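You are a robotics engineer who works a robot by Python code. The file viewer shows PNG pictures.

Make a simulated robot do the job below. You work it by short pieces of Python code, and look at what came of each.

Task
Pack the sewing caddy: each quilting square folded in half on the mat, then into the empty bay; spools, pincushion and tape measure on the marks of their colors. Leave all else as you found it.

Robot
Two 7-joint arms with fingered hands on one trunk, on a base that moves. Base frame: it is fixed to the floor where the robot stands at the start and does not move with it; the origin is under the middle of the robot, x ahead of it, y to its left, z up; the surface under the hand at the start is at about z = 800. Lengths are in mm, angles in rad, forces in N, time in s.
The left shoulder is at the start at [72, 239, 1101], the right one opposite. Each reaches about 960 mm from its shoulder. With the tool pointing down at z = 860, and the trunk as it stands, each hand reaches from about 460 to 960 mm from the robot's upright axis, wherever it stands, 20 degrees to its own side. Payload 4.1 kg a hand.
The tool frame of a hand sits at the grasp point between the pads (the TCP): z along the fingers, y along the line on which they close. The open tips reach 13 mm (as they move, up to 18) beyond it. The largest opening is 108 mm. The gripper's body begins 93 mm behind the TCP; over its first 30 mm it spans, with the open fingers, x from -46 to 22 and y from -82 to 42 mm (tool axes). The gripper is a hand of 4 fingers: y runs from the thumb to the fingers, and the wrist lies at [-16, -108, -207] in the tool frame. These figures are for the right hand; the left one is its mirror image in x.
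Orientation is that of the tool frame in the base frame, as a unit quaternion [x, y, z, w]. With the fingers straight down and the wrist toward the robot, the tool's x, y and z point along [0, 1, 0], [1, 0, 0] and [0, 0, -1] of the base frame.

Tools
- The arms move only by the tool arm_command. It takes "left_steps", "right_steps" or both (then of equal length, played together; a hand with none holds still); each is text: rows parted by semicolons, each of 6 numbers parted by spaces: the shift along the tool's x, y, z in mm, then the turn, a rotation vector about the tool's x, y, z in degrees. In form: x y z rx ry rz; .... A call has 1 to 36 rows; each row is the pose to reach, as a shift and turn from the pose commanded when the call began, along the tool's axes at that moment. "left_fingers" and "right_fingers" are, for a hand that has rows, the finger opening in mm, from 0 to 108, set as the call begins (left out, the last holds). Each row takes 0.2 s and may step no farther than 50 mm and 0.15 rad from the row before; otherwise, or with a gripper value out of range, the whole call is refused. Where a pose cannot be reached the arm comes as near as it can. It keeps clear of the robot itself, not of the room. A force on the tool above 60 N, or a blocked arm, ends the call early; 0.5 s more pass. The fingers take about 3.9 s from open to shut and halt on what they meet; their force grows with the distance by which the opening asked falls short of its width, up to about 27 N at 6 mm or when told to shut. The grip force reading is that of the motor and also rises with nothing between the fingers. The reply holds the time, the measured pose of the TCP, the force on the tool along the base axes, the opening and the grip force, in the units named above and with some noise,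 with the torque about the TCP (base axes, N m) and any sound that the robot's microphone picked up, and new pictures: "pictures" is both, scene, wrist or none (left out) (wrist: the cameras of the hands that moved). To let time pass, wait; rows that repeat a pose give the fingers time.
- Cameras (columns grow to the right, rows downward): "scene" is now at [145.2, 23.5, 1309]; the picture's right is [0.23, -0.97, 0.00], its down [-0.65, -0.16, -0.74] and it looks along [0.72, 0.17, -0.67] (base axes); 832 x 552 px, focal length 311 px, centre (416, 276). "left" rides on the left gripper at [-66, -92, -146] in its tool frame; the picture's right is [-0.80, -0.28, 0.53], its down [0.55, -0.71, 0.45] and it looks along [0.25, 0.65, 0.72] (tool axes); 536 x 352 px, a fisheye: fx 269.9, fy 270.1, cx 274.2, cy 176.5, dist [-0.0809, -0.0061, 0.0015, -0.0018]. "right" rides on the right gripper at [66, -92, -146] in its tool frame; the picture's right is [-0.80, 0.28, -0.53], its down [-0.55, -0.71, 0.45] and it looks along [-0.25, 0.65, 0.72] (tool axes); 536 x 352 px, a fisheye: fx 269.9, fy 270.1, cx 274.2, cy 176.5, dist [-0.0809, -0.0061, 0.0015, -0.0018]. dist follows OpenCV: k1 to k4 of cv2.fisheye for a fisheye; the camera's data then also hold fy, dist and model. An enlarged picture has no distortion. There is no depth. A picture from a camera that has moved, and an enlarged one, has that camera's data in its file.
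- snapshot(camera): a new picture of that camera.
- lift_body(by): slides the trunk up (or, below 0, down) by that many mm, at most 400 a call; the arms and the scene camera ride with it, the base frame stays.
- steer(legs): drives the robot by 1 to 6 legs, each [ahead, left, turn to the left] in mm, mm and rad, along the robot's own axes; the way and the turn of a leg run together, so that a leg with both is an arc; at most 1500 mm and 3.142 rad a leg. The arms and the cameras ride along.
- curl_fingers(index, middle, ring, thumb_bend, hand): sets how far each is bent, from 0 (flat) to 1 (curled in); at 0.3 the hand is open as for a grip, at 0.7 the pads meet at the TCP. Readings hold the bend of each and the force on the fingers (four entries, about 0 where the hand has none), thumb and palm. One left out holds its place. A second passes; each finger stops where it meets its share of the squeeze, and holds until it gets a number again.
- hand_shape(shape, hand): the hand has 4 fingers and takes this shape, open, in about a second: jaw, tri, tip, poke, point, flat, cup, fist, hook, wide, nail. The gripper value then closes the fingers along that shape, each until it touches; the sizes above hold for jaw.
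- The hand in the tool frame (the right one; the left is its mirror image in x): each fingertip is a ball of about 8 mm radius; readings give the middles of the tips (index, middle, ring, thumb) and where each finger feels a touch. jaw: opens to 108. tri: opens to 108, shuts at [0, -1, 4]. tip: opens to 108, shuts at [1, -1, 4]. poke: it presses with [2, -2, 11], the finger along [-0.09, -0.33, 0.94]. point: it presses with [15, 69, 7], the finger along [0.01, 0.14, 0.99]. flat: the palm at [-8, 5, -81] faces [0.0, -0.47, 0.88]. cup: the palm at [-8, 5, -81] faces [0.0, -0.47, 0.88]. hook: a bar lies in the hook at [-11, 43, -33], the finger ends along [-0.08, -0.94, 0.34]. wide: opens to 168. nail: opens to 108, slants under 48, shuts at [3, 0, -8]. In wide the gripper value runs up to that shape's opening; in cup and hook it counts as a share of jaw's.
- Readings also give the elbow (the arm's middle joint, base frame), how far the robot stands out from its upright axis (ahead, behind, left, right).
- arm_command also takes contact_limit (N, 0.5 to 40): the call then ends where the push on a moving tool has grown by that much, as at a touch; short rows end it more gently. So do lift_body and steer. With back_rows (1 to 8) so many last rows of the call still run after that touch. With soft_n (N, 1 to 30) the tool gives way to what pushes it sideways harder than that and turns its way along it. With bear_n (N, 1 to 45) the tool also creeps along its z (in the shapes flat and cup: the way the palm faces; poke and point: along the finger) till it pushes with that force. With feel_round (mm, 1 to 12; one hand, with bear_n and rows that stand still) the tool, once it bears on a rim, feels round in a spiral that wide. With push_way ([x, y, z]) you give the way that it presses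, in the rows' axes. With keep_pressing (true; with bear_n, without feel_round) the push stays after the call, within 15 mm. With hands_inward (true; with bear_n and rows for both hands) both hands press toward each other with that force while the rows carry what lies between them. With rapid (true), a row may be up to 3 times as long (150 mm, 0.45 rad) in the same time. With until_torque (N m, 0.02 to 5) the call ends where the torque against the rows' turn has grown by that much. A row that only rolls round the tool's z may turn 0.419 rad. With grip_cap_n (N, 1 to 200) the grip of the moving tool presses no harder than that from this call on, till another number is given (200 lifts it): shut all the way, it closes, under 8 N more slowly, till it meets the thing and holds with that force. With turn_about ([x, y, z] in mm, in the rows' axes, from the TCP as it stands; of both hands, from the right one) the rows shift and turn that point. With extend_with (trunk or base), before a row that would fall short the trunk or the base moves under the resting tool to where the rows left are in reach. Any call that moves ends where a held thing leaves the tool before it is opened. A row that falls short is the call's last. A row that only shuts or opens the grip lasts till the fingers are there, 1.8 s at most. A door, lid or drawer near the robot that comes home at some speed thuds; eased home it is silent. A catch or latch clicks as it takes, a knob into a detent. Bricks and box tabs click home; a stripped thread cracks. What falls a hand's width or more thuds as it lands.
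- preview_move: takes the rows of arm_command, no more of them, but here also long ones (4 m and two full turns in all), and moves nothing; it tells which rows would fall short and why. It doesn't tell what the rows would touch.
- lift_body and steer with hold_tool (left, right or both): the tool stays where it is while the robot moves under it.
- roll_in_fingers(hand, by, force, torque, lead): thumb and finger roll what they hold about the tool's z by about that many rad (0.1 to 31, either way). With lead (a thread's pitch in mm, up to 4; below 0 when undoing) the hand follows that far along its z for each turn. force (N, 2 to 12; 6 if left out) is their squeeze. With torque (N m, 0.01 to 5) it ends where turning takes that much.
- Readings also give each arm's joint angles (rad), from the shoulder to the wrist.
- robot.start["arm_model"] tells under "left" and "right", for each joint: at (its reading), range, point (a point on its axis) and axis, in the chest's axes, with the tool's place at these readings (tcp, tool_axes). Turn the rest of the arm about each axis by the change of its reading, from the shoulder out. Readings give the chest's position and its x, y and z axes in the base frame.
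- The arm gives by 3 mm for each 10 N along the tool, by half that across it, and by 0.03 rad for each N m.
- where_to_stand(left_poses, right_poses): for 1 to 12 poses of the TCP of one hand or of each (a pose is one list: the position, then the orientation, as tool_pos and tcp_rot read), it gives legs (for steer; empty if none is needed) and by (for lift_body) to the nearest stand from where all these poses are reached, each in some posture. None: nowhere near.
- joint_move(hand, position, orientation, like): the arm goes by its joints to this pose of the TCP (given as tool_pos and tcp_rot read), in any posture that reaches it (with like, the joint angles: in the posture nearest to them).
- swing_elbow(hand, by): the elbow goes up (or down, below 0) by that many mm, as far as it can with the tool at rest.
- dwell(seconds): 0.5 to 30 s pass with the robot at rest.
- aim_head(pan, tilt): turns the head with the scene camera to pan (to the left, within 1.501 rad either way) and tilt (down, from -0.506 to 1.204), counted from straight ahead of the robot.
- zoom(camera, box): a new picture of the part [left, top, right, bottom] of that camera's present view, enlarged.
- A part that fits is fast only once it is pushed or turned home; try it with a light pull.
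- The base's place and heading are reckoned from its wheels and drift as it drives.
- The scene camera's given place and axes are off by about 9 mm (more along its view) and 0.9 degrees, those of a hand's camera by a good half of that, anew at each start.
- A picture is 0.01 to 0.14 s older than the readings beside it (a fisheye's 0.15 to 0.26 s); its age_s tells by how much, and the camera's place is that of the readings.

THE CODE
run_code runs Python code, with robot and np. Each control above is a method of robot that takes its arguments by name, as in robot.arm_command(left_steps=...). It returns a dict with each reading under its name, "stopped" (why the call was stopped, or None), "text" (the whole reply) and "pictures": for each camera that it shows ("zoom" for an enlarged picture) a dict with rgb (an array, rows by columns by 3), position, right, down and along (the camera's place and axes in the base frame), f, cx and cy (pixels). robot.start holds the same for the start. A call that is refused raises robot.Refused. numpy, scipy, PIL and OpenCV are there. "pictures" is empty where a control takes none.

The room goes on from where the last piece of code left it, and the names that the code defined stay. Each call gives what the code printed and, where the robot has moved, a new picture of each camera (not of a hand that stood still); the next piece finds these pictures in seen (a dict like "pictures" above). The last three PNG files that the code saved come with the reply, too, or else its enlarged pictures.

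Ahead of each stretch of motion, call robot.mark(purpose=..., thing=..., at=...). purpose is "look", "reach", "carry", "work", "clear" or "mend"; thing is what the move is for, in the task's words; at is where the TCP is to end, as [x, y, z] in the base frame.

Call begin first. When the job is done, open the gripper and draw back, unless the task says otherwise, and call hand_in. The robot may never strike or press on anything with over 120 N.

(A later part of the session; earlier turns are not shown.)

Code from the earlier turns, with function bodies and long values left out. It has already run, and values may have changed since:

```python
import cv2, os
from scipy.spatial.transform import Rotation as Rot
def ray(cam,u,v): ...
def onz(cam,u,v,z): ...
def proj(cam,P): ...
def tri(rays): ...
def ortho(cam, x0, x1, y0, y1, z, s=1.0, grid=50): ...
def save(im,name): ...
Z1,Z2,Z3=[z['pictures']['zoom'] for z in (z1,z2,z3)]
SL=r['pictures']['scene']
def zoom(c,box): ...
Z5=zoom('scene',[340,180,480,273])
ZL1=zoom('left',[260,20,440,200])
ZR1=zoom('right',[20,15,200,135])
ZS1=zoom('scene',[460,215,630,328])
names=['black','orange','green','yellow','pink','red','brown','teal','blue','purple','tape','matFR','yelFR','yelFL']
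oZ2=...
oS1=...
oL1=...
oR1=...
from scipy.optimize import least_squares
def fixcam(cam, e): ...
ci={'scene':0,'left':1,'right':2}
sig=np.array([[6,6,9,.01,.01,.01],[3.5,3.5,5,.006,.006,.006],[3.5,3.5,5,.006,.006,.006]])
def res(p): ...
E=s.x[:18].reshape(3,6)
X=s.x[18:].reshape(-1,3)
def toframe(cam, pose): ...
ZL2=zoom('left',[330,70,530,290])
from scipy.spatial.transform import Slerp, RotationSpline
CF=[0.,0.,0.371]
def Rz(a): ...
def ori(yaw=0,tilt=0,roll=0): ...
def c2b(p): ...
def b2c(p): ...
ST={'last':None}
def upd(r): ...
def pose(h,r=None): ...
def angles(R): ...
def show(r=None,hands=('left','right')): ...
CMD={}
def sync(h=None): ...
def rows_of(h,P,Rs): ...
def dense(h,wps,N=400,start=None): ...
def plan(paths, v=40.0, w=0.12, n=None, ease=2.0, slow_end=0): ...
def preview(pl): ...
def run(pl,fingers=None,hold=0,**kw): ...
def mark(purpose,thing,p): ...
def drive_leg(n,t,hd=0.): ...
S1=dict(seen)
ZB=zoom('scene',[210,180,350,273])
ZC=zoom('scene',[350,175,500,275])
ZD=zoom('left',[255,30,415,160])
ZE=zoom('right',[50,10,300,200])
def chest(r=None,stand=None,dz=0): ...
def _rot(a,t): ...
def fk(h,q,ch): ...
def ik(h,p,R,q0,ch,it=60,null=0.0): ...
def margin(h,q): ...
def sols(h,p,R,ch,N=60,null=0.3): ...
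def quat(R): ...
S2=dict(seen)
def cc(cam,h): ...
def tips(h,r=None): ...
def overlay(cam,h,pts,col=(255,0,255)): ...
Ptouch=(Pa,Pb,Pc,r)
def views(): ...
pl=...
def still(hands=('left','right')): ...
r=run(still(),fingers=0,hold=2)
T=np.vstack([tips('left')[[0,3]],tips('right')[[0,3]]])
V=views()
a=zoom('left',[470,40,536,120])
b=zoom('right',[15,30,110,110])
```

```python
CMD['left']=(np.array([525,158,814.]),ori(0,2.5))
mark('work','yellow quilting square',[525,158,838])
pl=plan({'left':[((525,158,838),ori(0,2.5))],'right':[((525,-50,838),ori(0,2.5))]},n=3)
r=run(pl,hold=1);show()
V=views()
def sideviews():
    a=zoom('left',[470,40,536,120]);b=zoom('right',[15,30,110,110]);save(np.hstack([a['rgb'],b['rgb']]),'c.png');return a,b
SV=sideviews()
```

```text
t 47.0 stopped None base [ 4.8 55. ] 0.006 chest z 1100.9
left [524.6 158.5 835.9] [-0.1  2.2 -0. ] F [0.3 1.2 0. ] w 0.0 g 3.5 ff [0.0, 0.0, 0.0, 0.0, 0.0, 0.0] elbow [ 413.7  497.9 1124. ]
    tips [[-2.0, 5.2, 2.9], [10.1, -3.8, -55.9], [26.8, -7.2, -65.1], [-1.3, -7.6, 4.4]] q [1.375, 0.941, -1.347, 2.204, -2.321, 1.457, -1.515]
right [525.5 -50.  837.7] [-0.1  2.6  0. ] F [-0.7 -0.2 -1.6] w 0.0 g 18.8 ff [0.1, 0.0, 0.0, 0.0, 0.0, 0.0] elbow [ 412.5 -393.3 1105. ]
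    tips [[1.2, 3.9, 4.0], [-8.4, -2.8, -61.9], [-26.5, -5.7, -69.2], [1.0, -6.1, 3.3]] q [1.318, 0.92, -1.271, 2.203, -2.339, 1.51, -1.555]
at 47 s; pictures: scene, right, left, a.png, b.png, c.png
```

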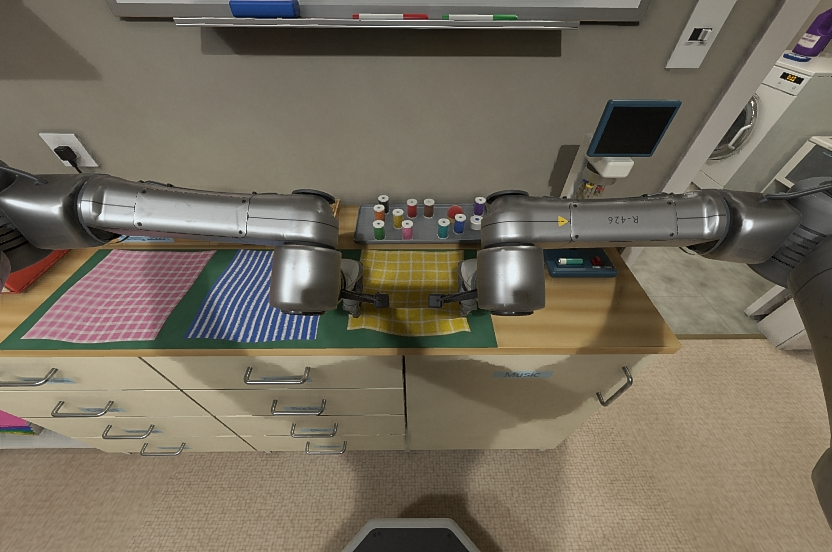

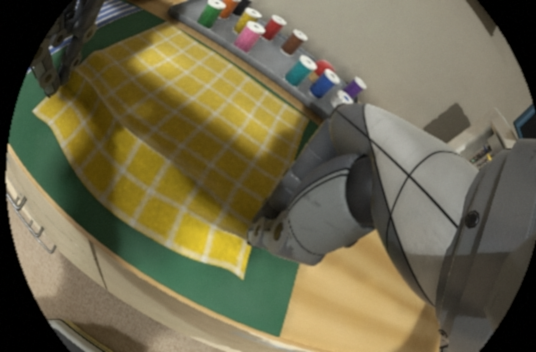

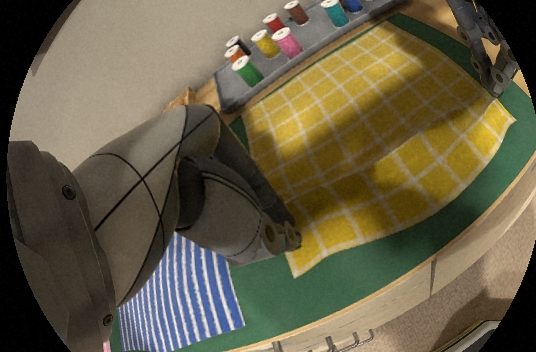

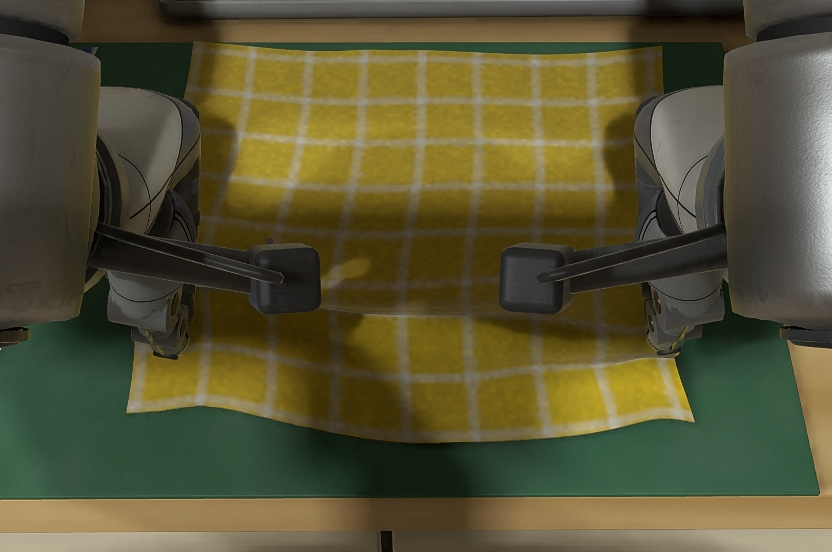

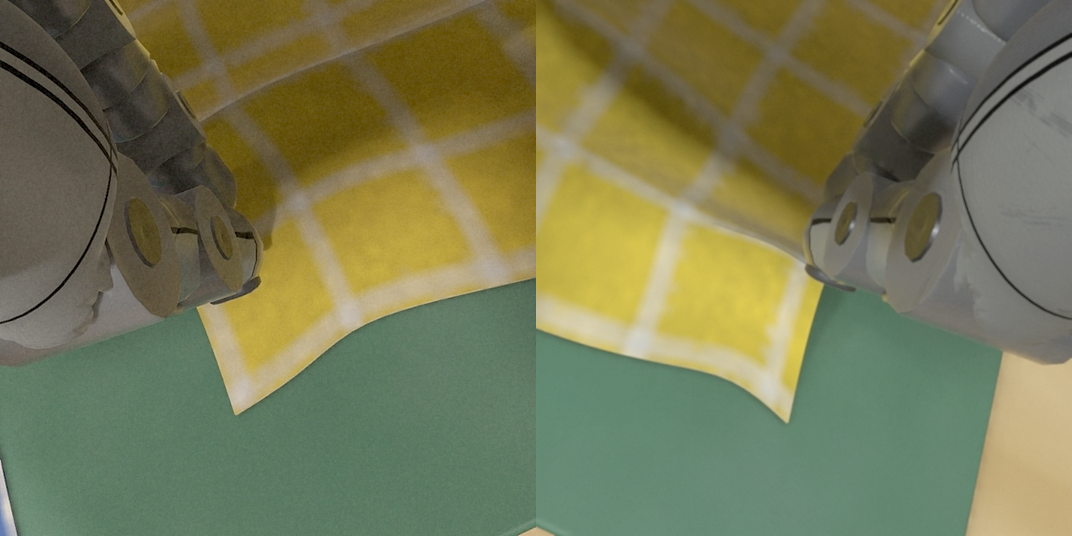

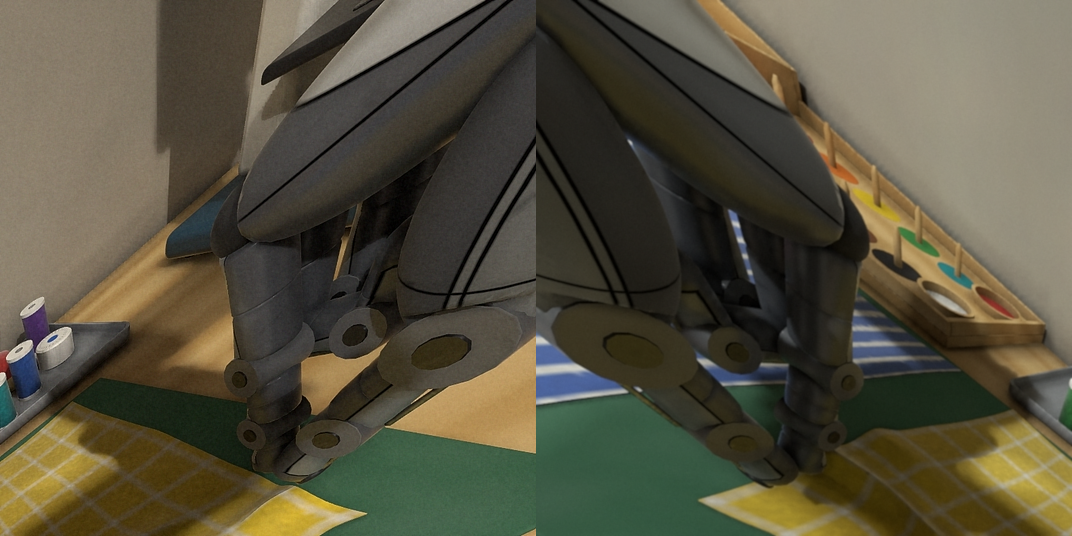

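```python
def patch(cam,P,half=24,s=4):
    g=np.arange(-half,half+1e-6,1/s);X,Y=np.meshgrid(-g,-g,indexing='ij')
    Q=np.stack([P[0]+X.ravel(),P[1]+Y.ravel(),np.full(X.size,P[2])],-1)
    uv=proj(cam,Q).reshape(X.shape+(2,)).astype(np.float32)
    H,W=cam['rgb'].shape[:2]
    ok=(uv[...,0].min()>0)and(uv[...,0].max()<W-1)and(uv[...,1].min()>0)and(uv[...,1].max()<H-1) and (np.array(P)-cam['position'])@cam['along']>0
    return cv2.remap(np.ascontiguousarray(cam['rgb']),uv[...,0],uv[...,1],cv2.INTER_CUBIC),ok
SP={n:b2c(X[i]) for i,n in enumerate(names[:11])}
print({k:v.round(1).tolist() for k,v in SP.items()})
ims=[]
for cam,h in((ZC,'scene'),(ZD,'left'),(ZE,'right'),(S2['left'],'left')):
    ims.append(np.hstack([cv2.resize(patch(cc(cam,h),SP[n])[0],(120,120)) for n in names[:11]]))
save(np.vstack(ims),'a.png')
save(np.vstack([ortho(cc(ZB,'scene'),720,940,230,600,806,2.5),ortho(cc(ZD,'left'),720,940,230,600,806,2.5)]),'b.png')
```

```text
{'black': [890.1, 127.7, 842.5], 'orange': [845.2, 136.1, 842.5], 'green': [776.2, 132.0, 842.5], 'yellow': [825.4, 86.4, 842.5], 'pink': [776.7, 61.5, 842.5], 'red': [873.3, 50.7, 842.5], 'brown': [873.7, 5.1, 842.5], 'teal': [784.4, -28.5, 842.5], 'blue': [803.8, -71.0, 842.5], 'purple': [882.9, -133.1, 842.5], 'tape': [828.0, -119.9, 818.7]}
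at 47 s; pictures: a.png, b.png
```

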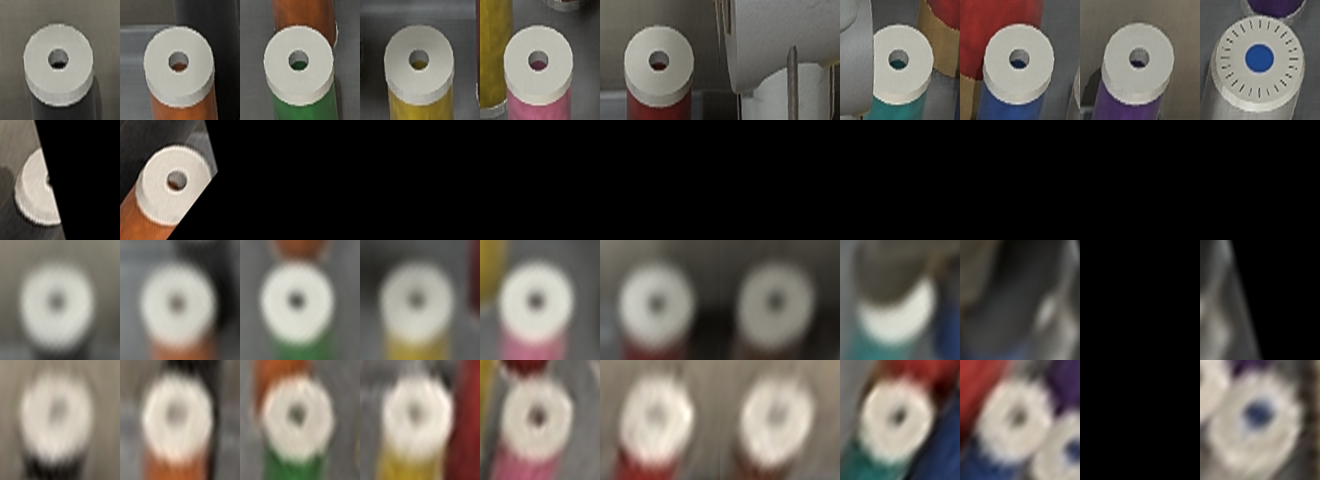

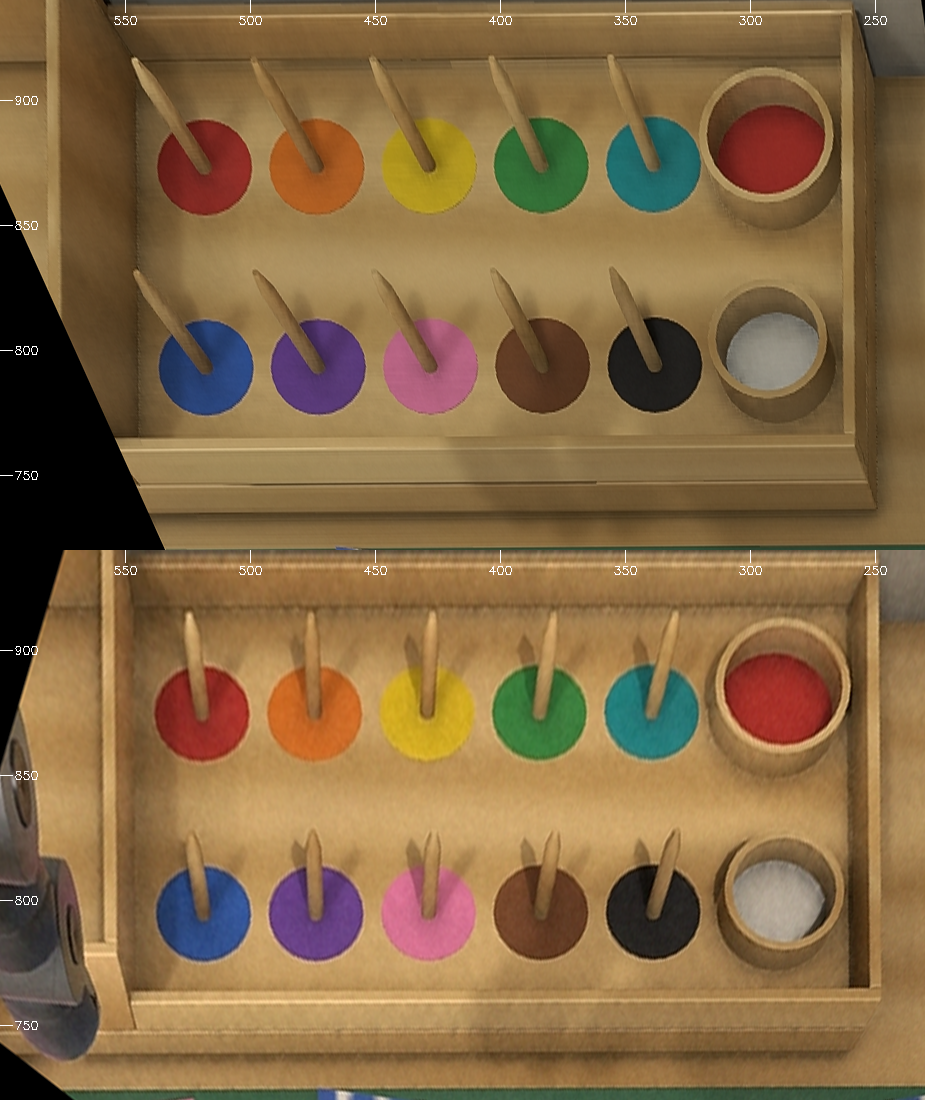

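```python
MK={}
for i,n in enumerate(['red','orange','yellow','green','teal']): MK['m_'+n]=np.array([874,518.5-45*i,806.])
for i,n in enumerate(['blue','purple','pink','brown','black']): MK['m_'+n]=np.array([794,518-45*i,806.])
LM=dict(SP);LM.update(MK)
def circ_fit(cam,P,r,half=None,s=4,tol=2.5,amin=0,search=6):
    # find a circle of radius r on the level plane through P: colour edge, robust fit
    half=half or r+search+4
    im,ok=patch(cam,P,half,s)
    if not ok: return None
    lab=cv2.GaussianBlur(cv2.cvtColor(im,cv2.COLOR_RGB2LAB).astype(np.float32),(0,0),1.2)
    gx=cv2.Sobel(lab,cv2.CV_32F,1,0);gy=cv2.Sobel(lab,cv2.CV_32F,0,1)
    a=np.linspace(0,2*np.pi,90,endpoint=False);ca,sa=np.cos(a),np.sin(a);c0=half*s
    def samp(A,x,y): return cv2.remap(A,x.astype(np.float32),y.astype(np.float32),cv2.INTER_LINEAR)
    g=np.arange(-search*s,search*s+1,2.);CX,CY=np.meshgrid(g+c0,g+c0)
    x=CX.reshape(-1,1)+r*s*ca;y=CY.reshape(-1,1)+r*s*sa
    G=samp(gx,x,y)*ca[None,:,None]+samp(gy,x,y)*sa[None,:,None]
    sc=np.sqrt(np.linalg.norm(G,axis=2)).mean(1);k=sc.argmax();c=np.array([CX.ravel()[k],CY.ravel()[k]])
    rr=np.arange(r-tol,r+tol,0.1)*s
    x=c[0]+rr[None,:]*ca[:,None];y=c[1]+rr[None,:]*sa[:,None]
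    G=np.linalg.norm(samp(gx,x,y)*ca[:,None,None]+samp(gy,x,y)*sa[:,None,None],axis=2)
    j=G.argmax(1);pts=np.stack([x[np.arange(90),j],y[np.arange(90),j]],1)
    f=least_squares(lambda p:np.hypot(*(pts-p[:2]).T)-p[2],[c[0],c[1],r*s],loss='cauchy',f_scale=1.0)
    inl=(np.abs(f.fun)<0.5*s).mean()
    Q=np.array([P[0]-(f.x[1]-c0)/s,P[1]-(f.x[0]-c0)/s,P[2]])
    return Q,f.x[2]/s,inl
def hole_fit(cam,P,s=4,search=5,rh=4.,ro=14.):
    half=ro+search+2;im,ok=patch(cam,P,half,s)
    if not ok: return None
    g=im.astype(np.float32).min(2);k=int((ro-2.5)*s);yy,xx=np.mgrid[-k:k+1,-k:k+1];rad=np.hypot(xx,yy)/s
    T=cv2.GaussianBlur((rad>rh).astype(np.float32),(0,0),2);M=(rad<ro-2.5).astype(np.float32)
    sc=np.nan_to_num(cv2.matchTemplate(g,T,cv2.TM_CCOEFF_NORMED,mask=M));c0=half*s-k
    yy,xx=np.mgrid[:sc.shape[0],:sc.shape[1]];sc[np.hypot(xx-c0,yy-c0)>search*s]=-1
    j,i=np.unravel_index(sc.argmax(),sc.shape)
    Q=np.array([P[0]-(j-c0)/s,P[1]-(i-c0)/s,P[2]])
    return Q,sc.max()
ZF=zoom('left',[200,0,340,75]);ZG=zoom('right',[190,0,370,110]);ZH=zoom('scene',[350,175,500,275])
VIEWS=[(Z2,'scene',0),(ZS1,'scene',0),(Z1,'scene',0),(Z5,'scene',0),(ZL1,'left',0),(ZR1,'right',0),(ZL2,'left',0),
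       (ZC,'scene',1),(ZB,'scene',1),(ZD,'left',1),(ZE,'right',1),(S2['left'],'left',1),(S2['right'],'right',1),(S1['left'],'left',1),(S1['right'],'right',1),(ZF,'left',1),(ZG,'right',1),(ZH,'scene',1),(SV[0],'left',1),(SV[1],'right',1)]
OBS=[]
for vi,(cam,h,st) in enumerate(VIEWS):
    c=cc(cam,h);cnt=[]
    for n,P in LM.items():
        if n.startswith('m_'):
            o=circ_fit(c,P,18.7)
            if o is None or o[2]<0.7 or abs(o[1]-18.7)>0.7: continue
        else:
            o=hole_fit(c,P,rh=5.5 if n=='tape' else 4)
            if o is None or o[1]<0.72: continue
        OBS.append((n,vi,proj(c,o[0])[0]));cnt.append(o[0]-P)
    print(vi,h,len(cnt),np.mean(cnt,0) if cnt else '',np.std(cnt,0) if cnt else '')
```

```text
0 scene 11 [0.2 0.2 0. ] [0.4 0.2 0. ]
1 scene 11 [0.2 0.1 0. ] [0.3 0.2 0. ]
2 scene 8 [ 0.7 -0.3  0. ] [0.4 0.2 0. ]
3 scene 9 [ 1.2 -0.   0. ] [0.3 0.1 0. ]
4 left 11 [ 0.6 -0.1  0. ] [0.3 0.2 0. ]
5 right 11 [-0.4  0.   0. ] [0.5 0.3 0. ]
6 left 14 [ 2.1 -0.2  0. ] [0.4 0.9 0. ]
7 scene 10 [-0.1  0.5  0. ] [0.5 0.2 0. ]
8 scene 10 [-0.3  0.   0. ] [0.4 0.2 0. ]
9 left 10 [1.  0.9 0. ] [0.3 0.1 0. ]
10 right 10 [-0.6  0.9  0. ] [0.6 0.6 0. ]
11 left 10 [2.  1.1 0. ] [0.7 0.4 0. ]
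12 right 3 [-1.   1.4  0. ] [0.4 0.3 0. ]
13 left 8 [1.7 1.  0. ] [0.4 0.6 0. ]
14 right 7 [-0.8  2.2  0. ] [0.6 0.3 0. ]
15 left 7 [0.9 0.9 0. ] [0.6 0.2 0. ]
16 right 11 [-1.   0.4  0. ] [0.9 0.4 0. ]
17 scene 11 [-0.2  0.6  0. ] [0.4 0.2 0. ]
18 left 2 [0.4 1.4 0. ] [0.6 0.6 0. ]
19 right 0
at 47 s; pictures: 090_zoom.png, 091_zoom.png, 092_zoom.png
```

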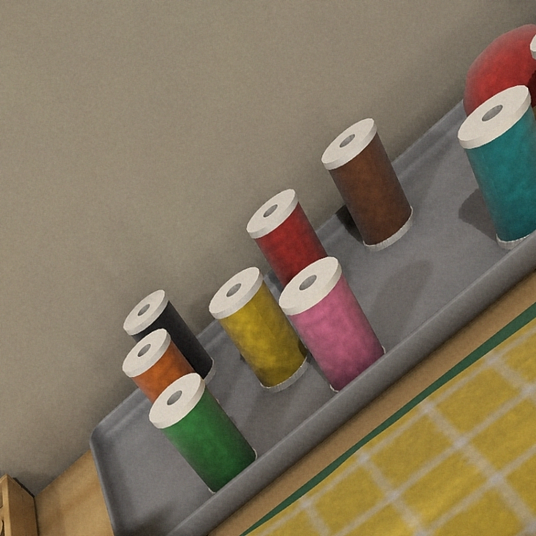

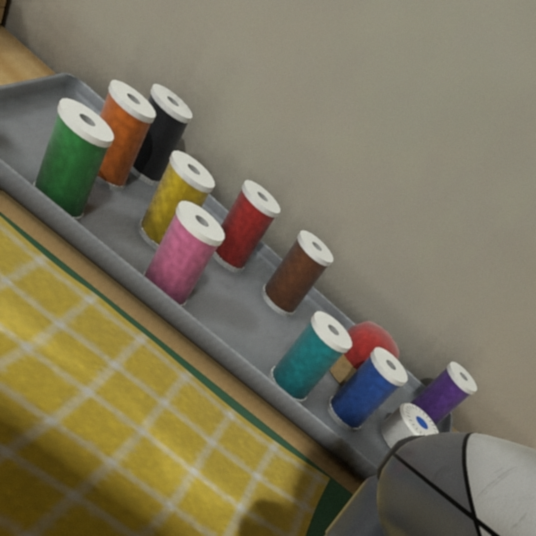

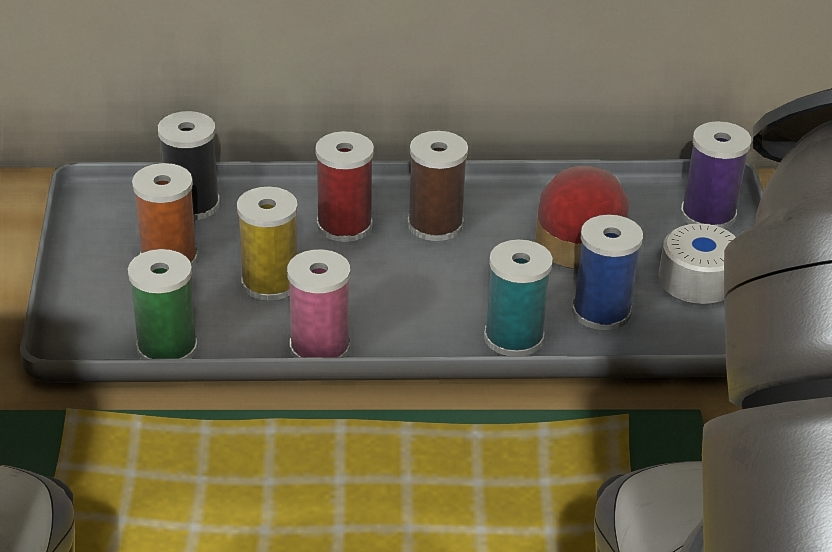

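```python
def addview(cam,h,st): VIEWS.append((cam,h,st));return len(VIEWS)-1
def vid(cam): return [i for i,v in enumerate(VIEWS) if v[0] is cam][0]
LM['matFR']=np.array([733,-108,797.]);LM['matNR']=np.array([458,-108,797.])
for cam,uv in((Z2,oZ2[11]),(ZS1,oS1[11]),(ZL1,oL1[11]),(ZR1,oR1[11]),(SV[0],(100,379))): OBS.append(('matFR',vid(cam),np.array(uv,float)))
OBS.append(('matNR',addview(Ptouch[0],'scene',1),np.array([820,403.])))
OBS.append(('matNR',addview(Z3,'scene',0),np.array([792,326.])))
OBS.append(('matNR',vid(S2['right']),np.array([288,315.5])))
zz=zoom('right',[230,270,340,350]);save(zz['rgb'],'a.png')
FIX=[(addview(Ptouch[1],'left',1),tips('left',Ptouch[3])[0],(143,148)),(addview(Ptouch[2],'right',1),tips('right',Ptouch[3])[0],(386,152))]
def shiftcam(cam,d):
    # d: error of a stand (dn, dt, dheading) about the camera's own place
    c=dict(cam);R=Rz(d[2]);c['position']=cam['position']+[d[0],d[1],0]
    for k in('right','down','along'): c[k]=R@cam[k]
    return c
def BA(fixE=False,verbose=True):
    global E
    keys=[k for k in LM if sum(o[0]==k for o in OBS)>=2];nv=len(VIEWS);sts=sorted({v[2] for v in VIEWS})
    byv={}
    for n,vi,uv in OBS:
        if n in keys: byv.setdefault(vi,[]).append((keys.index(n),uv))
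    base=[toframe(v[0],CFS.get(v[2],CF)) for v in VIEWS]
    sp=[i for i,k in enumerate(keys) if k in names[:10]];mk=[i for i,k in enumerate(keys) if k.startswith('m_')];mt=[i for i,k in enumerate(keys) if k.startswith('mat')]
    def un(p): return p[:18].reshape(3,6),p[18:18+3*len(sts)].reshape(-1,3),p[18+3*len(sts):].reshape(-1,3)
    def camof(vi,E_,D):
        c=fixcam(base[vi],E_[ci[VIEWS[vi][1]]]);d=D[sts.index(VIEWS[vi][2])];R=Rz(d[2]);o=np.array([400,300,0.])
        c['position']=R@(c['position']-o)+o+[d[0],d[1],0]
        for k in('right','down','along'): c[k]=R@c[k]
        return c
    def rs(p):
        E_,D,X_=un(p);r=[(E_/sig).ravel(),(D/[5,5,.01]).ravel(),D[sts.index(1)]/[.01,.01,1e-5]]
        for vi,L in byv.items():
            c=camof(vi,E_,D);idx=[l[0] for l in L];dist=np.linalg.norm(X_[idx]-c['position'],axis=1)
            sg=np.sqrt((0.3*c['f']/dist)**2+(0.0007*c['f'])**2+0.25**2)
            r.append(((proj(c,X_[idx])-np.array([l[1] for l in L]))/sg[:,None]).ravel())
        for vi,P,uv in FIX:
            c=fixcam(base[vi],E_[ci[VIEWS[vi][1]]]);r.append((proj(c,P)[0]-uv)/(0.5*c['f']/np.linalg.norm(P-c['position'])))
        for g in(sp,mk,mt): r.append((X_[g,2]-X_[g,2].mean())/0.15)
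        return np.concatenate(r)
    s=least_squares(rs,np.r_[E.ravel(),np.zeros(3*len(sts)),np.array([LM[k] for k in keys]).ravel()],x_scale='jac',loss='soft_l1')
    E_,D,X_=un(s.x);E=E_
    for k,x in zip(keys,X_): LM[k]=x
    if verbose:
        print('cost',s.cost,len(s.fun));print(E[:,:3],np.degrees(E[:,3:]).round(2).tolist(),D[:,:2],D[:,2].round(4).tolist());print({k:LM[k].round(1).tolist() for k in keys})
    return dict(zip(sts,D))
CFS={0:list(CF),1:list(CF)}
BA()
```

```text
cost 59.25601693012048 417
[[  4.2 -11.4   4.5]
 [ -6.3   0.4  -5.5]
 [  4.5   2.9  -4.1]] [[-0.06, 0.37, -0.31], [-0.26, -0.06, -0.22], [0.03, 0.35, -0.39]] [[-0.2  0.1]
 [ 0.  -0. ]] [0.0012, -0.0]
{'black': [890.2, 130.9, 848.4], 'orange': [844.4, 139.2, 848.4], 'green': [776.1, 134.8, 848.4], 'yellow': [825.6, 89.2, 848.4], 'pink': [776.5, 64.4, 848.5], 'red': [872.8, 53.6, 848.4], 'brown': [873.8, 8.1, 848.4], 'teal': [784.6, -25.8, 848.5], 'blue': [804.2, -68.4, 848.5], 'purple': [883.5, -130.1, 848.4], 'tape': [827.8, -116.9, 825.4], 'm_red': [873.0, 521.4, 811.7], 'm_orange': [873.0, 476.3, 811.7], 'm_yellow': [873.6, 431.4, 811.7], 'm_green': [873.7, 386.4, 811.7], 'm_teal': [874.0, 341.4, 811.7], 'm_blue': [793.0, 520.7, 811.7], 'm_purple': [793.2, 475.7, 811.7], 'm_pink': [793.4, 430.6, 811.7], 'm_brown': [793.8, 385.7, 811.7], 'm_black': [794.1, 340.7, 811.7], 'matFR': [734.7, -105.6, 801.7], 'matNR': [461.8, -108.7, 801.7]}
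at 47 s; pictures: a.png
```

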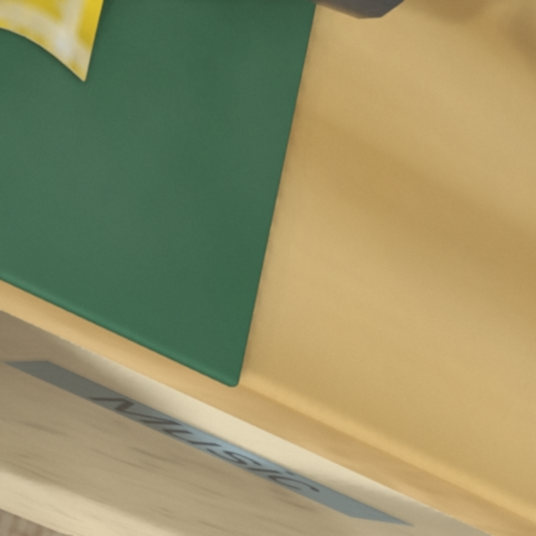

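```python
def sweep(cams,x0,x1,y0,y1,zs,s=1.0,win=9):
    best=None;C=[]
    for z in zs:
        I=[]
        for c in cams:
            im=ortho(c,x0,x1,y0,y1,z,s,grid=0).astype(np.float32)
            g=im[...,2]/(im.sum(2)+20)*3+0.3*np.log(im.sum(2)+20)*0
            g=cv2.GaussianBlur(g,(0,0),1.0*s);g=g-cv2.GaussianBlur(g,(0,0),win*s);g=g/np.sqrt(cv2.GaussianBlur(g*g,(0,0),win*s)+1e-4);I.append(g)
        c=sum(cv2.GaussianBlur(I[i]*I[j],(0,0),win*s*0.8) for i in range(len(I)) for j in range(i))
        C.append(c)
    C=np.array(C);return np.array(zs)[C.argmax(0)],C.max(0)
A=zoom('scene',[335,240,490,345]);B=zoom('left',[230,10,520,290]);C_=zoom('right',[25,15,320,285])
Lc=robot.snapshot(camera='left')['pictures']['left'];Rc=robot.snapshot(camera='right')['pictures']['right']
cams=[cc(A,'scene'),cc(Lc,'left'),cc(Rc,'right')]
H,Q=sweep(cams,470,640,-90,200,np.arange(800,836,1.),1.5)
hm=cv2.applyColorMap(np.clip((H-800)*7,0,255).astype(np.uint8),cv2.COLORMAP_JET)[...,::-1]
o=[ortho(c,470,640,-90,200,804,1.5) for c in cams]
save(np.vstack([np.hstack([o[0],hm]),np.hstack([o[1],o[2]])]),'a.png')
print(H[::15,::30].astype(int))
```

```text
[[800 801 809 804 802 802 801 801 803 802 801 802 805 803 809]
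 [835 816 807 807 805 804 804 804 805 804 804 804 804 811 810]
 [835 818 805 810 807 807 808 807 807 807 807 807 804 816 817]
 [824 825 807 803 803 803 802 803 801 802 804 802 806 818 819]
 [826 828 820 806 806 805 805 804 805 804 805 805 817 833 820]
 [828 834 826 809 809 809 808 806 807 808 808 808 821 833 822]
 [803 824 805 811 828 806 806 804 804 805 804 808 835 835 821]
 [815 802 806 810 803 804 800 804 805 804 805 804 800 800 822]
 [818 817 814 804 806 805 806 807 808 809 806 805 804 800 835]
 [835 822 817 807 810 809 811 809 810 807 806 805 809 802 833]
 [821 831 815 804 807 812 814 813 812 810 809 806 811 804 800]
 [824 800 801 805 804 807 804 809 810 811 810 808 811 808 800]
 [800 802 801 804 805 805 805 805 805 805 809 810 811 811 800]
 [800 805 805 804 805 804 805 806 807 807 810 811 808 809 802]
 [835 806 807 806 805 805 805 805 805 805 807 807 807 808 802]
 [827 830 808 810 807 807 807 806 806 806 807 807 807 807 835]
 [812 820 818 827 823 808 806 807 807 807 808 809 814 809 819]]
at 47 s; pictures: a.png
```

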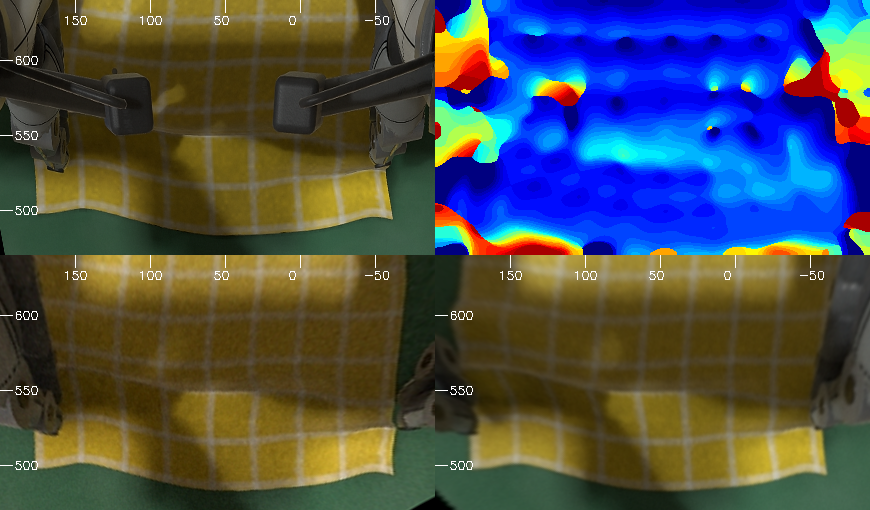

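```python
def track(h,poses,ch,q=None,null=0.15):
    q=np.array(q if q is not None else ST['last'][h+'_joint angles']);p0,Q0=pose(h);out=[]
    P0,Q0,_,_=fk(h,q,ch)
    for p,R in poses:
        p=np.array(p,float);sl=Slerp([0,1],Rot.from_matrix([Q0,R]))
        for s_ in np.linspace(0,1,9)[1:]:
            q,e,pts=ik(h,P0+(p-P0)*s_,sl(s_).as_matrix(),q,ch,40,null)
        out.append((q.round(2).tolist(),round(e,3),pts[3].round().tolist(),margin(h,q).min().round(2)));P0,Q0=p,R
    return out
for stand in(5,-100,-180):
  for yaw in(0,25):
    ch=chest(stand=(stand,55));print('stand',stand,'yaw',yaw)
    for o in track('right',[((490,-48,816),ori(yaw,10)),((452,-48,806),ori(yaw,50)),((452,-48,806),ori(yaw,65)),((560,-48,920),ori(yaw,25)),((690,-48,820),ori(yaw,0))],ch): print('   ',o)
```

```text
stand 5 yaw 0
    ([1.67, 0.79, -1.79, 2.35, -2.5, 1.47, -1.02], np.float64(0.0), [447.0, -317.0, 1196.0], np.float64(0.16))
    ([1.9, -0.4, -2.57, 2.25, -2.24, 2.01, 0.41], np.float64(0.053), [370.0, 90.0, 1115.0], np.float64(0.0))
    ([1.75, -0.4, -2.57, 2.07, -2.07, 2.01, 0.51], np.float64(0.409), [377.0, 78.0, 1075.0], np.float64(0.0))
    ([1.97, 0.82, -1.91, 2.34, -2.53, 1.43, -0.93], np.float64(0.0), [418.0, -296.0, 1299.0], np.float64(0.18))
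    ([1.59, 0.81, -1.67, 1.58, -2.08, 0.97, -1.79], np.float64(0.0), [446.0, -331.0, 1172.0], np.float64(0.79))
stand 5 yaw 25
    ([1.16, 1.07, -1.27, 2.36, -2.54, 1.17, -1.84], np.float64(0.0), [370.0, -448.0, 1081.0], np.float64(0.15))
    ([-0.28, 0.49, -0.26, 2.41, -2.86, 0.45, -3.0], np.float64(0.002), [-4.0, -358.0, 766.0], np.float64(0.0))
    ([-0.34, 0.48, -0.3, 2.25, -2.86, -0.02, -3.0], np.float64(0.072), [-30.0, -350.0, 769.0], np.float64(0.0))
    ([0.94, 1.08, -0.79, 2.32, -2.52, 1.14, -2.11], np.float64(0.0), [339.0, -469.0, 1040.0], np.float64(0.19))
    ([1.56, 0.88, -1.7, 1.52, -1.84, 0.65, -2.4], np.float64(0.0), [433.0, -359.0, 1169.0], np.float64(0.6))
stand -100 yaw 0
    ([1.57, 0.86, -1.67, 2.05, -2.46, 1.25, -1.34], np.float64(0.0), [331.0, -351.0, 1173.0], np.float64(0.4))
    ([1.9, -0.08, -2.57, 2.13, -2.61, 1.92, 0.04], np.float64(0.005), [329.0, -1.0, 1168.0], np.float64(0.0))
    ([1.79, -0.26, -2.57, 1.98, -2.46, 2.01, 0.19], np.float64(0.326), [303.0, 44.0, 1105.0], np.float64(0.0))
    ([1.79, 0.89, -1.76, 2.02, -2.55, 1.22, -1.26], np.float64(0.0), [319.0, -336.0, 1248.0], np.float64(0.31))
    ([1.56, 0.66, -1.67, 1.1, -1.85, 0.83, -2.17], np.float64(0.0), [361.0, -281.0, 1146.0], np.float64(0.84))
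stand -100 yaw 25
    ([1.32, 1.03, -1.41, 2.02, -2.42, 0.89, -1.96], np.float64(0.0), [287.0, -425.0, 1118.0], np.float64(0.45))
    ([0.01, 0.52, -0.28, 2.19, -2.86, 0.48, -2.89], np.float64(0.0), [5.0, -369.0, 765.0], np.float64(0.0))
    ([-0.07, 0.46, -0.29, 2.05, -2.86, 0.03, -2.99], np.float64(0.0), [-29.0, -349.0, 753.0], np.float64(0.0))
    ([1.18, 1.07, -1.05, 1.97, -2.45, 0.86, -2.14], np.float64(0.0), [267.0, -447.0, 1093.0], np.float64(0.41))
    ([1.42, 0.71, -1.5, 1.04, -1.58, 0.71, -2.91], np.float64(0.0), [351.0, -314.0, 1107.0], np.float64(0.09))
stand -180 yaw 0
    ([1.56, 0.83, -1.66, 1.77, -2.39, 1.07, -1.51], np.float64(0.0), [257.0, -340.0, 1167.0], np.float64(0.47))
    ([1.89, 0.09, -2.55, 1.98, -2.78, 1.75, -0.15], np.float64(0.0), [270.0, -60.0, 1189.0], np.float64(0.02))
    ([1.74, 0.03, -2.57, 1.86, -2.84, 2.01, -0.15], np.float64(0.066), [274.0, -54.0, 1127.0], np.float64(0.0))
    ([1.74, 0.84, -1.72, 1.74, -2.52, 1.05, -1.42], np.float64(0.0), [250.0, -326.0, 1228.0], np.float64(0.35))
    ([1.49, 0.44, -1.55, 0.55, -1.65, 0.81, -2.62], np.float64(0.0), [293.0, -212.0, 1098.0], np.float64(0.38))
stand -180 yaw 25
    ([1.45, 0.96, -1.57, 1.73, -2.26, 0.67, -2.08], np.float64(0.0), [231.0, -391.0, 1145.0], np.float64(0.6))
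    ([0.22, 0.56, -0.34, 1.98, -2.86, 0.44, -2.8], np.float64(0.0), [4.0, -375.0, 786.0], np.float64(0.0))
    ([0.12, 0.46, -0.31, 1.85, -2.83, 0.01, -2.96], np.float64(0.0), [-31.0, -346.0, 761.0], np.float64(0.03))
    ([1.38, 1.01, -1.31, 1.67, -2.34, 0.62, -2.18], np.float64(0.0), [217.0, -411.0, 1136.0], np.float64(0.52))
    ([1.37, 0.42, -1.19, 0.41, -1.52, 0.82, -3.0], np.float64(0.423), [289.0, -217.0, 1061.0], np.float64(0.0))
at 47 s; pictures: none, as the robot has not moved
```

```python
def bestmargin(h,p,R,ch,qs):
    b=None
    for q0 in qs:
        q,e,pts=ik(h,np.array(p,float),R,q0,ch,60,0.3)
        if e<1e-3 and q[5]>0 and (b is None or margin(h,q).min()>b[0]): b=(margin(h,q).min(),q,pts[3])
    return b
qs=[[1.3,0.9,-1.3,2.1,-2.3,1.4,-1.5],[0.7,0.8,-0.7,2.1,-2.5,1.0,-2.2],[1.8,0.6,-2,2,-2.5,1.4,-0.8],[0.2,0.6,-0.3,2.1,-2.7,0.6,-2.6]]
for stand in(-80,-150):
 for dz in(0,-100,-200):
  for yaw in(0,15,30):
    ch=chest(stand=(stand,55),dz=dz);row=[]
    for p,tl in(((430,-48,815),10),((465,-48,808),30),((455,-48,808),45),((570,-48,925),15),((690,-48,820),0)):
        b=bestmargin('right',p,ori(yaw,tl),ch,qs);row.append('  --  ' if b is None else '%.2f(%4d)'%(b[0],b[2][2]))
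    print(stand,dz,yaw,row)
```

```text
-80 0 0 ['0.23(1199)', '0.11(1234)', '0.04(1186)', '0.57(1248)', '0.91(1145)']
-80 0 15 ['0.20(1038)', '  --  ', '  --  ', '0.57(1227)', '0.53(1151)']
-80 0 30 ['0.26(1038)', '0.11( 894)', '0.04( 805)', '0.65(1150)', '0.01(1099)']
-80 -100 0 ['0.20(1172)', '0.12(1190)', '0.13(1198)', '0.62(1200)', '0.82(1112)']
-80 -100 15 ['0.18(1031)', '0.07( 903)', '  --  ', '0.63(1187)', '0.45(1096)']
-80 -100 30 ['0.23(1014)', '0.16( 893)', '0.11( 755)', '0.58(1140)', '0.01(1043)']
-80 -200 0 ['0.25(1126)', '0.11(1130)', '0.01(1184)', '0.74(1137)', '0.70(1055)']
-80 -200 15 ['0.24(1012)', '0.08( 930)', '  --  ', '0.74(1120)', '0.35(1034)']
-80 -200 30 ['0.29( 976)', '0.17( 897)', '0.04( 759)', '0.40(1091)', '  --  ']
-150 0 0 ['0.40(1186)', '0.02(1209)', '0.08(1206)', '0.62(1239)', '0.59(1123)']
-150 0 15 ['0.37(1115)', '  --  ', '  --  ', '0.69(1229)', '0.15(1102)']
-150 0 30 ['0.49(1075)', '0.16( 934)', '0.07( 827)', '0.56(1211)', '  --  ']
-150 -100 0 ['0.41(1155)', '0.18(1153)', '0.10(1202)', '0.84(1188)', '0.53(1077)']
-150 -100 15 ['0.40(1134)', '0.11( 925)', '  --  ', '0.88(1180)', '0.14(1046)']
-150 -100 30 ['0.46(1035)', '0.32( 932)', '0.13( 790)', '0.33(1121)', '  --  ']
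-150 -200 0 ['0.46(1108)', '0.31(1100)', '0.13(1137)', '0.92(1124)', '0.43(1023)']
-150 -200 15 ['0.46(1093)', '0.30( 928)', '  --  ', '0.65(1106)', '0.08( 992)']
-150 -200 30 ['0.51(1090)', '0.39( 924)', '0.25( 793)', '0.20(1036)', '  --  ']
at 47 s; pictures: none, as the robot has not moved
```

```python
for stand,dz in((-190,-100),(-190,-160),(-230,-130),(-150,-160)):
  for yaw in(0,10):
    ch=chest(stand=(stand,55),dz=dz);row=[]
    for p,tl in(((480,-48,815),10),((465,-48,808),30),((455,-48,808),40),((365,-48,825),20),((470,-48,915),15),((600,-48,820),0)):
        b=bestmargin('right',p,ori(yaw,tl),ch,qs);row.append('  --  ' if b is None else '%.2f(%4d)'%(b[0],b[2][2]))
    print(stand,dz,yaw,row)
ch=chest(stand=(-190,55),dz=-160)
for o in track('right',[((480,-48,815),ori(0,10)),((465,-48,808),ori(0,30)),((365,-48,825),ori(0,20)),((470,-48,915),ori(0,15)),((600,-48,820),ori(0,0))],ch): print('   ',o)
```

```text
-190 -100 0 ['0.69(1142)', '0.17(1139)', '0.02(1174)', '0.22(1171)', '0.65(1194)', '0.75(1103)']
-190 -100 10 ['0.71(1135)', '0.09(1033)', '  --  ', '0.19(1130)', '0.65(1184)', '0.50(1093)']
-190 -160 0 ['0.73(1113)', '0.30(1108)', '0.10(1129)', '0.23(1144)', '0.70(1158)', '0.68(1070)']
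-190 -160 10 ['0.73(1108)', '0.24(1023)', '  --  ', '0.21(1114)', '0.70(1148)', '0.45(1058)']
-230 -130 0 ['0.80(1122)', '0.23(1113)', '0.03(1134)', '0.34(1146)', '0.81(1170)', '0.55(1067)']
-230 -130 10 ['0.85(1118)', '0.18(1027)', '  --  ', '0.32(1116)', '0.82(1162)', '0.31(1055)']
-150 -160 0 ['0.59(1120)', '0.30(1121)', '0.13(1150)', '0.12(1160)', '0.57(1165)', '0.82(1086)']
-150 -160 10 ['0.59(1112)', '0.24(1028)', '  --  ', '0.10(1026)', '0.57(1153)', '0.59(1076)']
    ([1.81, 0.96, -1.6, 1.78, -2.06, 1.11, -1.74], np.float64(0.0), [213.0, -356.0, 1101.0], np.float64(0.73))
    ([1.8, 0.94, -1.66, 2.09, -2.57, 1.31, -1.3], np.float64(0.0), [218.0, -353.0, 1095.0], np.float64(0.29))
    ([1.92, 1.0, -1.62, 2.28, -2.28, 1.38, -1.29], np.float64(0.0), [194.0, -361.0, 1135.0], np.float64(0.23))
    ([1.95, 1.03, -1.55, 1.81, -1.97, 1.17, -1.79], np.float64(0.0), [183.0, -365.0, 1148.0], np.float64(0.7))
    ([1.73, 0.75, -1.57, 1.11, -1.69, 1.04, -2.32], np.float64(0.0), [254.0, -293.0, 1063.0], np.float64(0.68))
at 47 s; pictures: none, as the robot has not moved
```

```python
c=cc(SL,'scene')
for uv in((0,452),(85,395),(0,279),(85,340),(88,385),(80,335),(105,300)):
    print(uv,[onz(c,*uv,z)[:2] for z in(0,400,700,800,900)])
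save(cv2.resize(SL['rgb'][180:552,0:330],None,fx=2.5,fy=2.5,interpolation=cv2.INTER_CUBIC),'a.png')
z=zoom('left',[380,200,536,352]);save(z['rgb'],'b.png')
```

```text
(0, 452) [array([-188.4, 1649.9]), array([ -86.6, 1156.3]), array([-10.2, 786.1]), array([ 15.2, 662.7]), array([ 40.7, 539.3])]
(85, 395) [array([  83.2, 1629.8]), array([ 102.4, 1142.3]), array([116.8, 776.7]), array([121.6, 654.8]), array([126.4, 532.9])]
(0, 279) [array([ 238.2, 2975.5]), array([ 210.3, 2078.8]), array([ 189.3, 1406.3]), array([ 182.4, 1182.1]), array([175.4, 957.9])]
(85, 340) [array([ 238.6, 1974. ]), array([ 210.6, 1381.9]), array([189.5, 937.7]), array([182.5, 789.7]), array([175.5, 641.7])]
(88, 385) [array([ 114.4, 1673.2]), array([ 124.2, 1172.5]), array([131.4, 797. ]), array([133.9, 671.8]), array([136.3, 546.6])]
(80, 335) [array([ 243.3, 2033.7]), array([ 213.8, 1423.4]), array([191.7, 965.7]), array([184.3, 813.1]), array([177. , 660.5])]
(105, 300) [array([ 440.5, 2201.1]), array([ 351. , 1539.9]), array([ 284., 1044.]), array([261.6, 878.7]), array([239.3, 713.4])]
at 47 s; pictures: a.png, b.png
```

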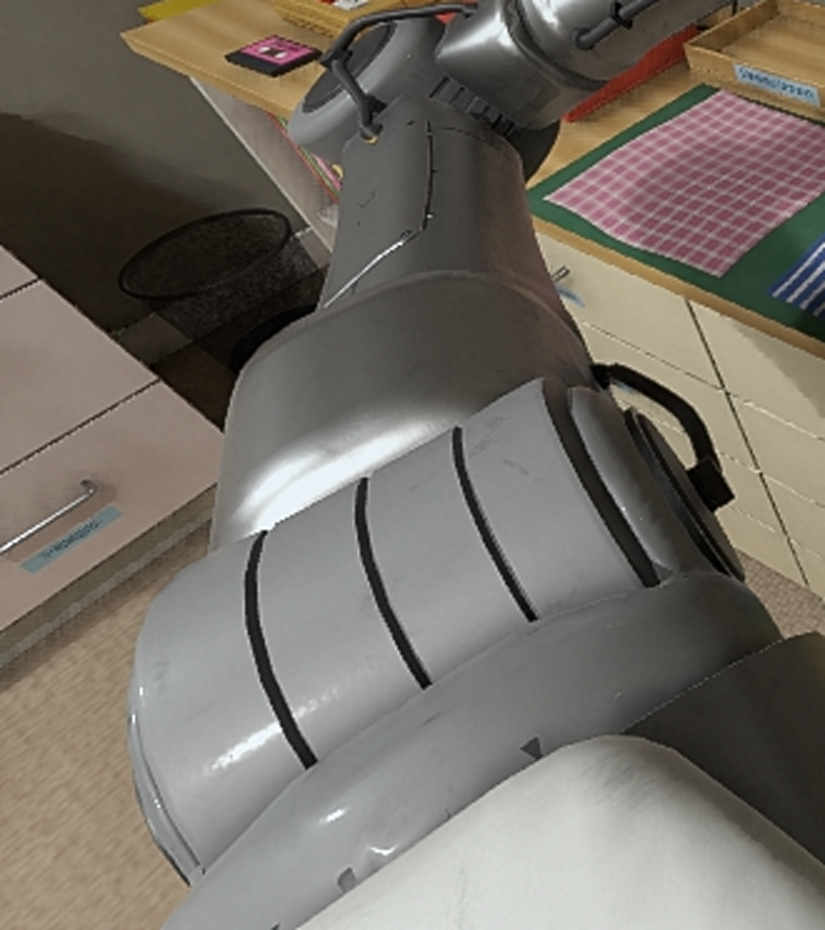

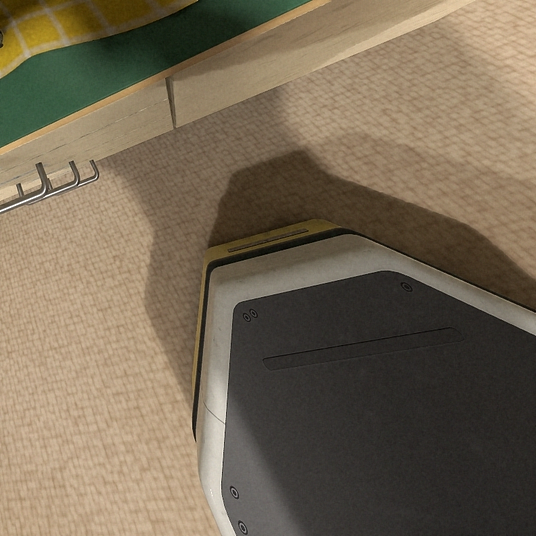

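```python
mark('mend','yellow quilting square',[525,-50,838])
r=upd(robot.steer(legs=[[-195,0,0]],hold_tool='both'));show()
if not r['stopped']:
    r=upd(robot.lift_body(by=-160,hold_tool='both'));show()
    r=upd(robot.aim_head(pan=0.0,tilt=0.55))
sync()
```

```text
t 52.2 stopped None base [-191.8   55.5] 0.001 chest z 1100.9
left [528.3 158.9 835.2] [-0.1  2.2 -0. ] F [-1.5 -0.4 -0.2] w 1.5 g 3.1 ff [0.0, 0.0, 0.0, 0.0, 0.0, 0.0] elbow [ 246.4  456.8 1117. ]
    tips [[-2.7, 5.0, 4.0], [9.5, -3.2, -58.3], [26.6, -5.8, -66.2], [-0.9, -8.0, 3.0]] q [1.4, 0.817, -1.34, 1.529, -2.19, 1.119, -1.972]
right [529.8 -49.4 837.3] [-0.1  2.6  0. ] F [-1.4  0.9  0.1] w 10.6 g 26.4 ff [0.0, 0.0, 0.0, 0.0, 0.0, 0.0] elbow [ 245.5 -350.9 1102. ]
    tips [[4.0, 5.7, 4.4], [-8.4, -2.8, -61.9], [-26.5, -5.7, -69.2], [0.8, -13.4, 0.0]] q [1.358, 0.799, -1.267, 1.529, -2.229, 1.162, -1.997]
t 55.5 stopped None base [-191.8   55.5] 0.001 chest z 941.8
left [528.2 159.1 836. ] [-0.1  2.2 -0. ] F [ 0.   0.  -1.7] w 1.5 g 3.2 ff [0.1, 0.0, 0.0, 0.0, 0.0, 0.0] elbow [ 236.1  460.7 1037. ]
    tips [[-2.7, 5.0, 4.0], [9.5, -3.2, -58.3], [26.6, -5.8, -66.2], [-0.9, -8.0, 3.0]] q [1.595, 0.894, -1.239, 1.506, -1.963, 1.283, -2.129]
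right [529.5 -49.7 837.6] [-0.1  2.6  0. ] F [-0.5 -0.1 -0.6] w 7.4 g 2.4 ff [0.1, 0.2, 0.0, 0.1, 0.0, 0.0] elbow [ 239.4 -352.8 1024. ]
    tips [[3.0, 1.1, 3.5], [-8.8, -2.7, -62.7], [-26.5, -5.7, -69.2], [0.5, -8.4, -0.6]] q [1.559, 0.871, -1.168, 1.504, -2.007, 1.326, -2.14]
at 57 s; pictures: scene, right, left
```

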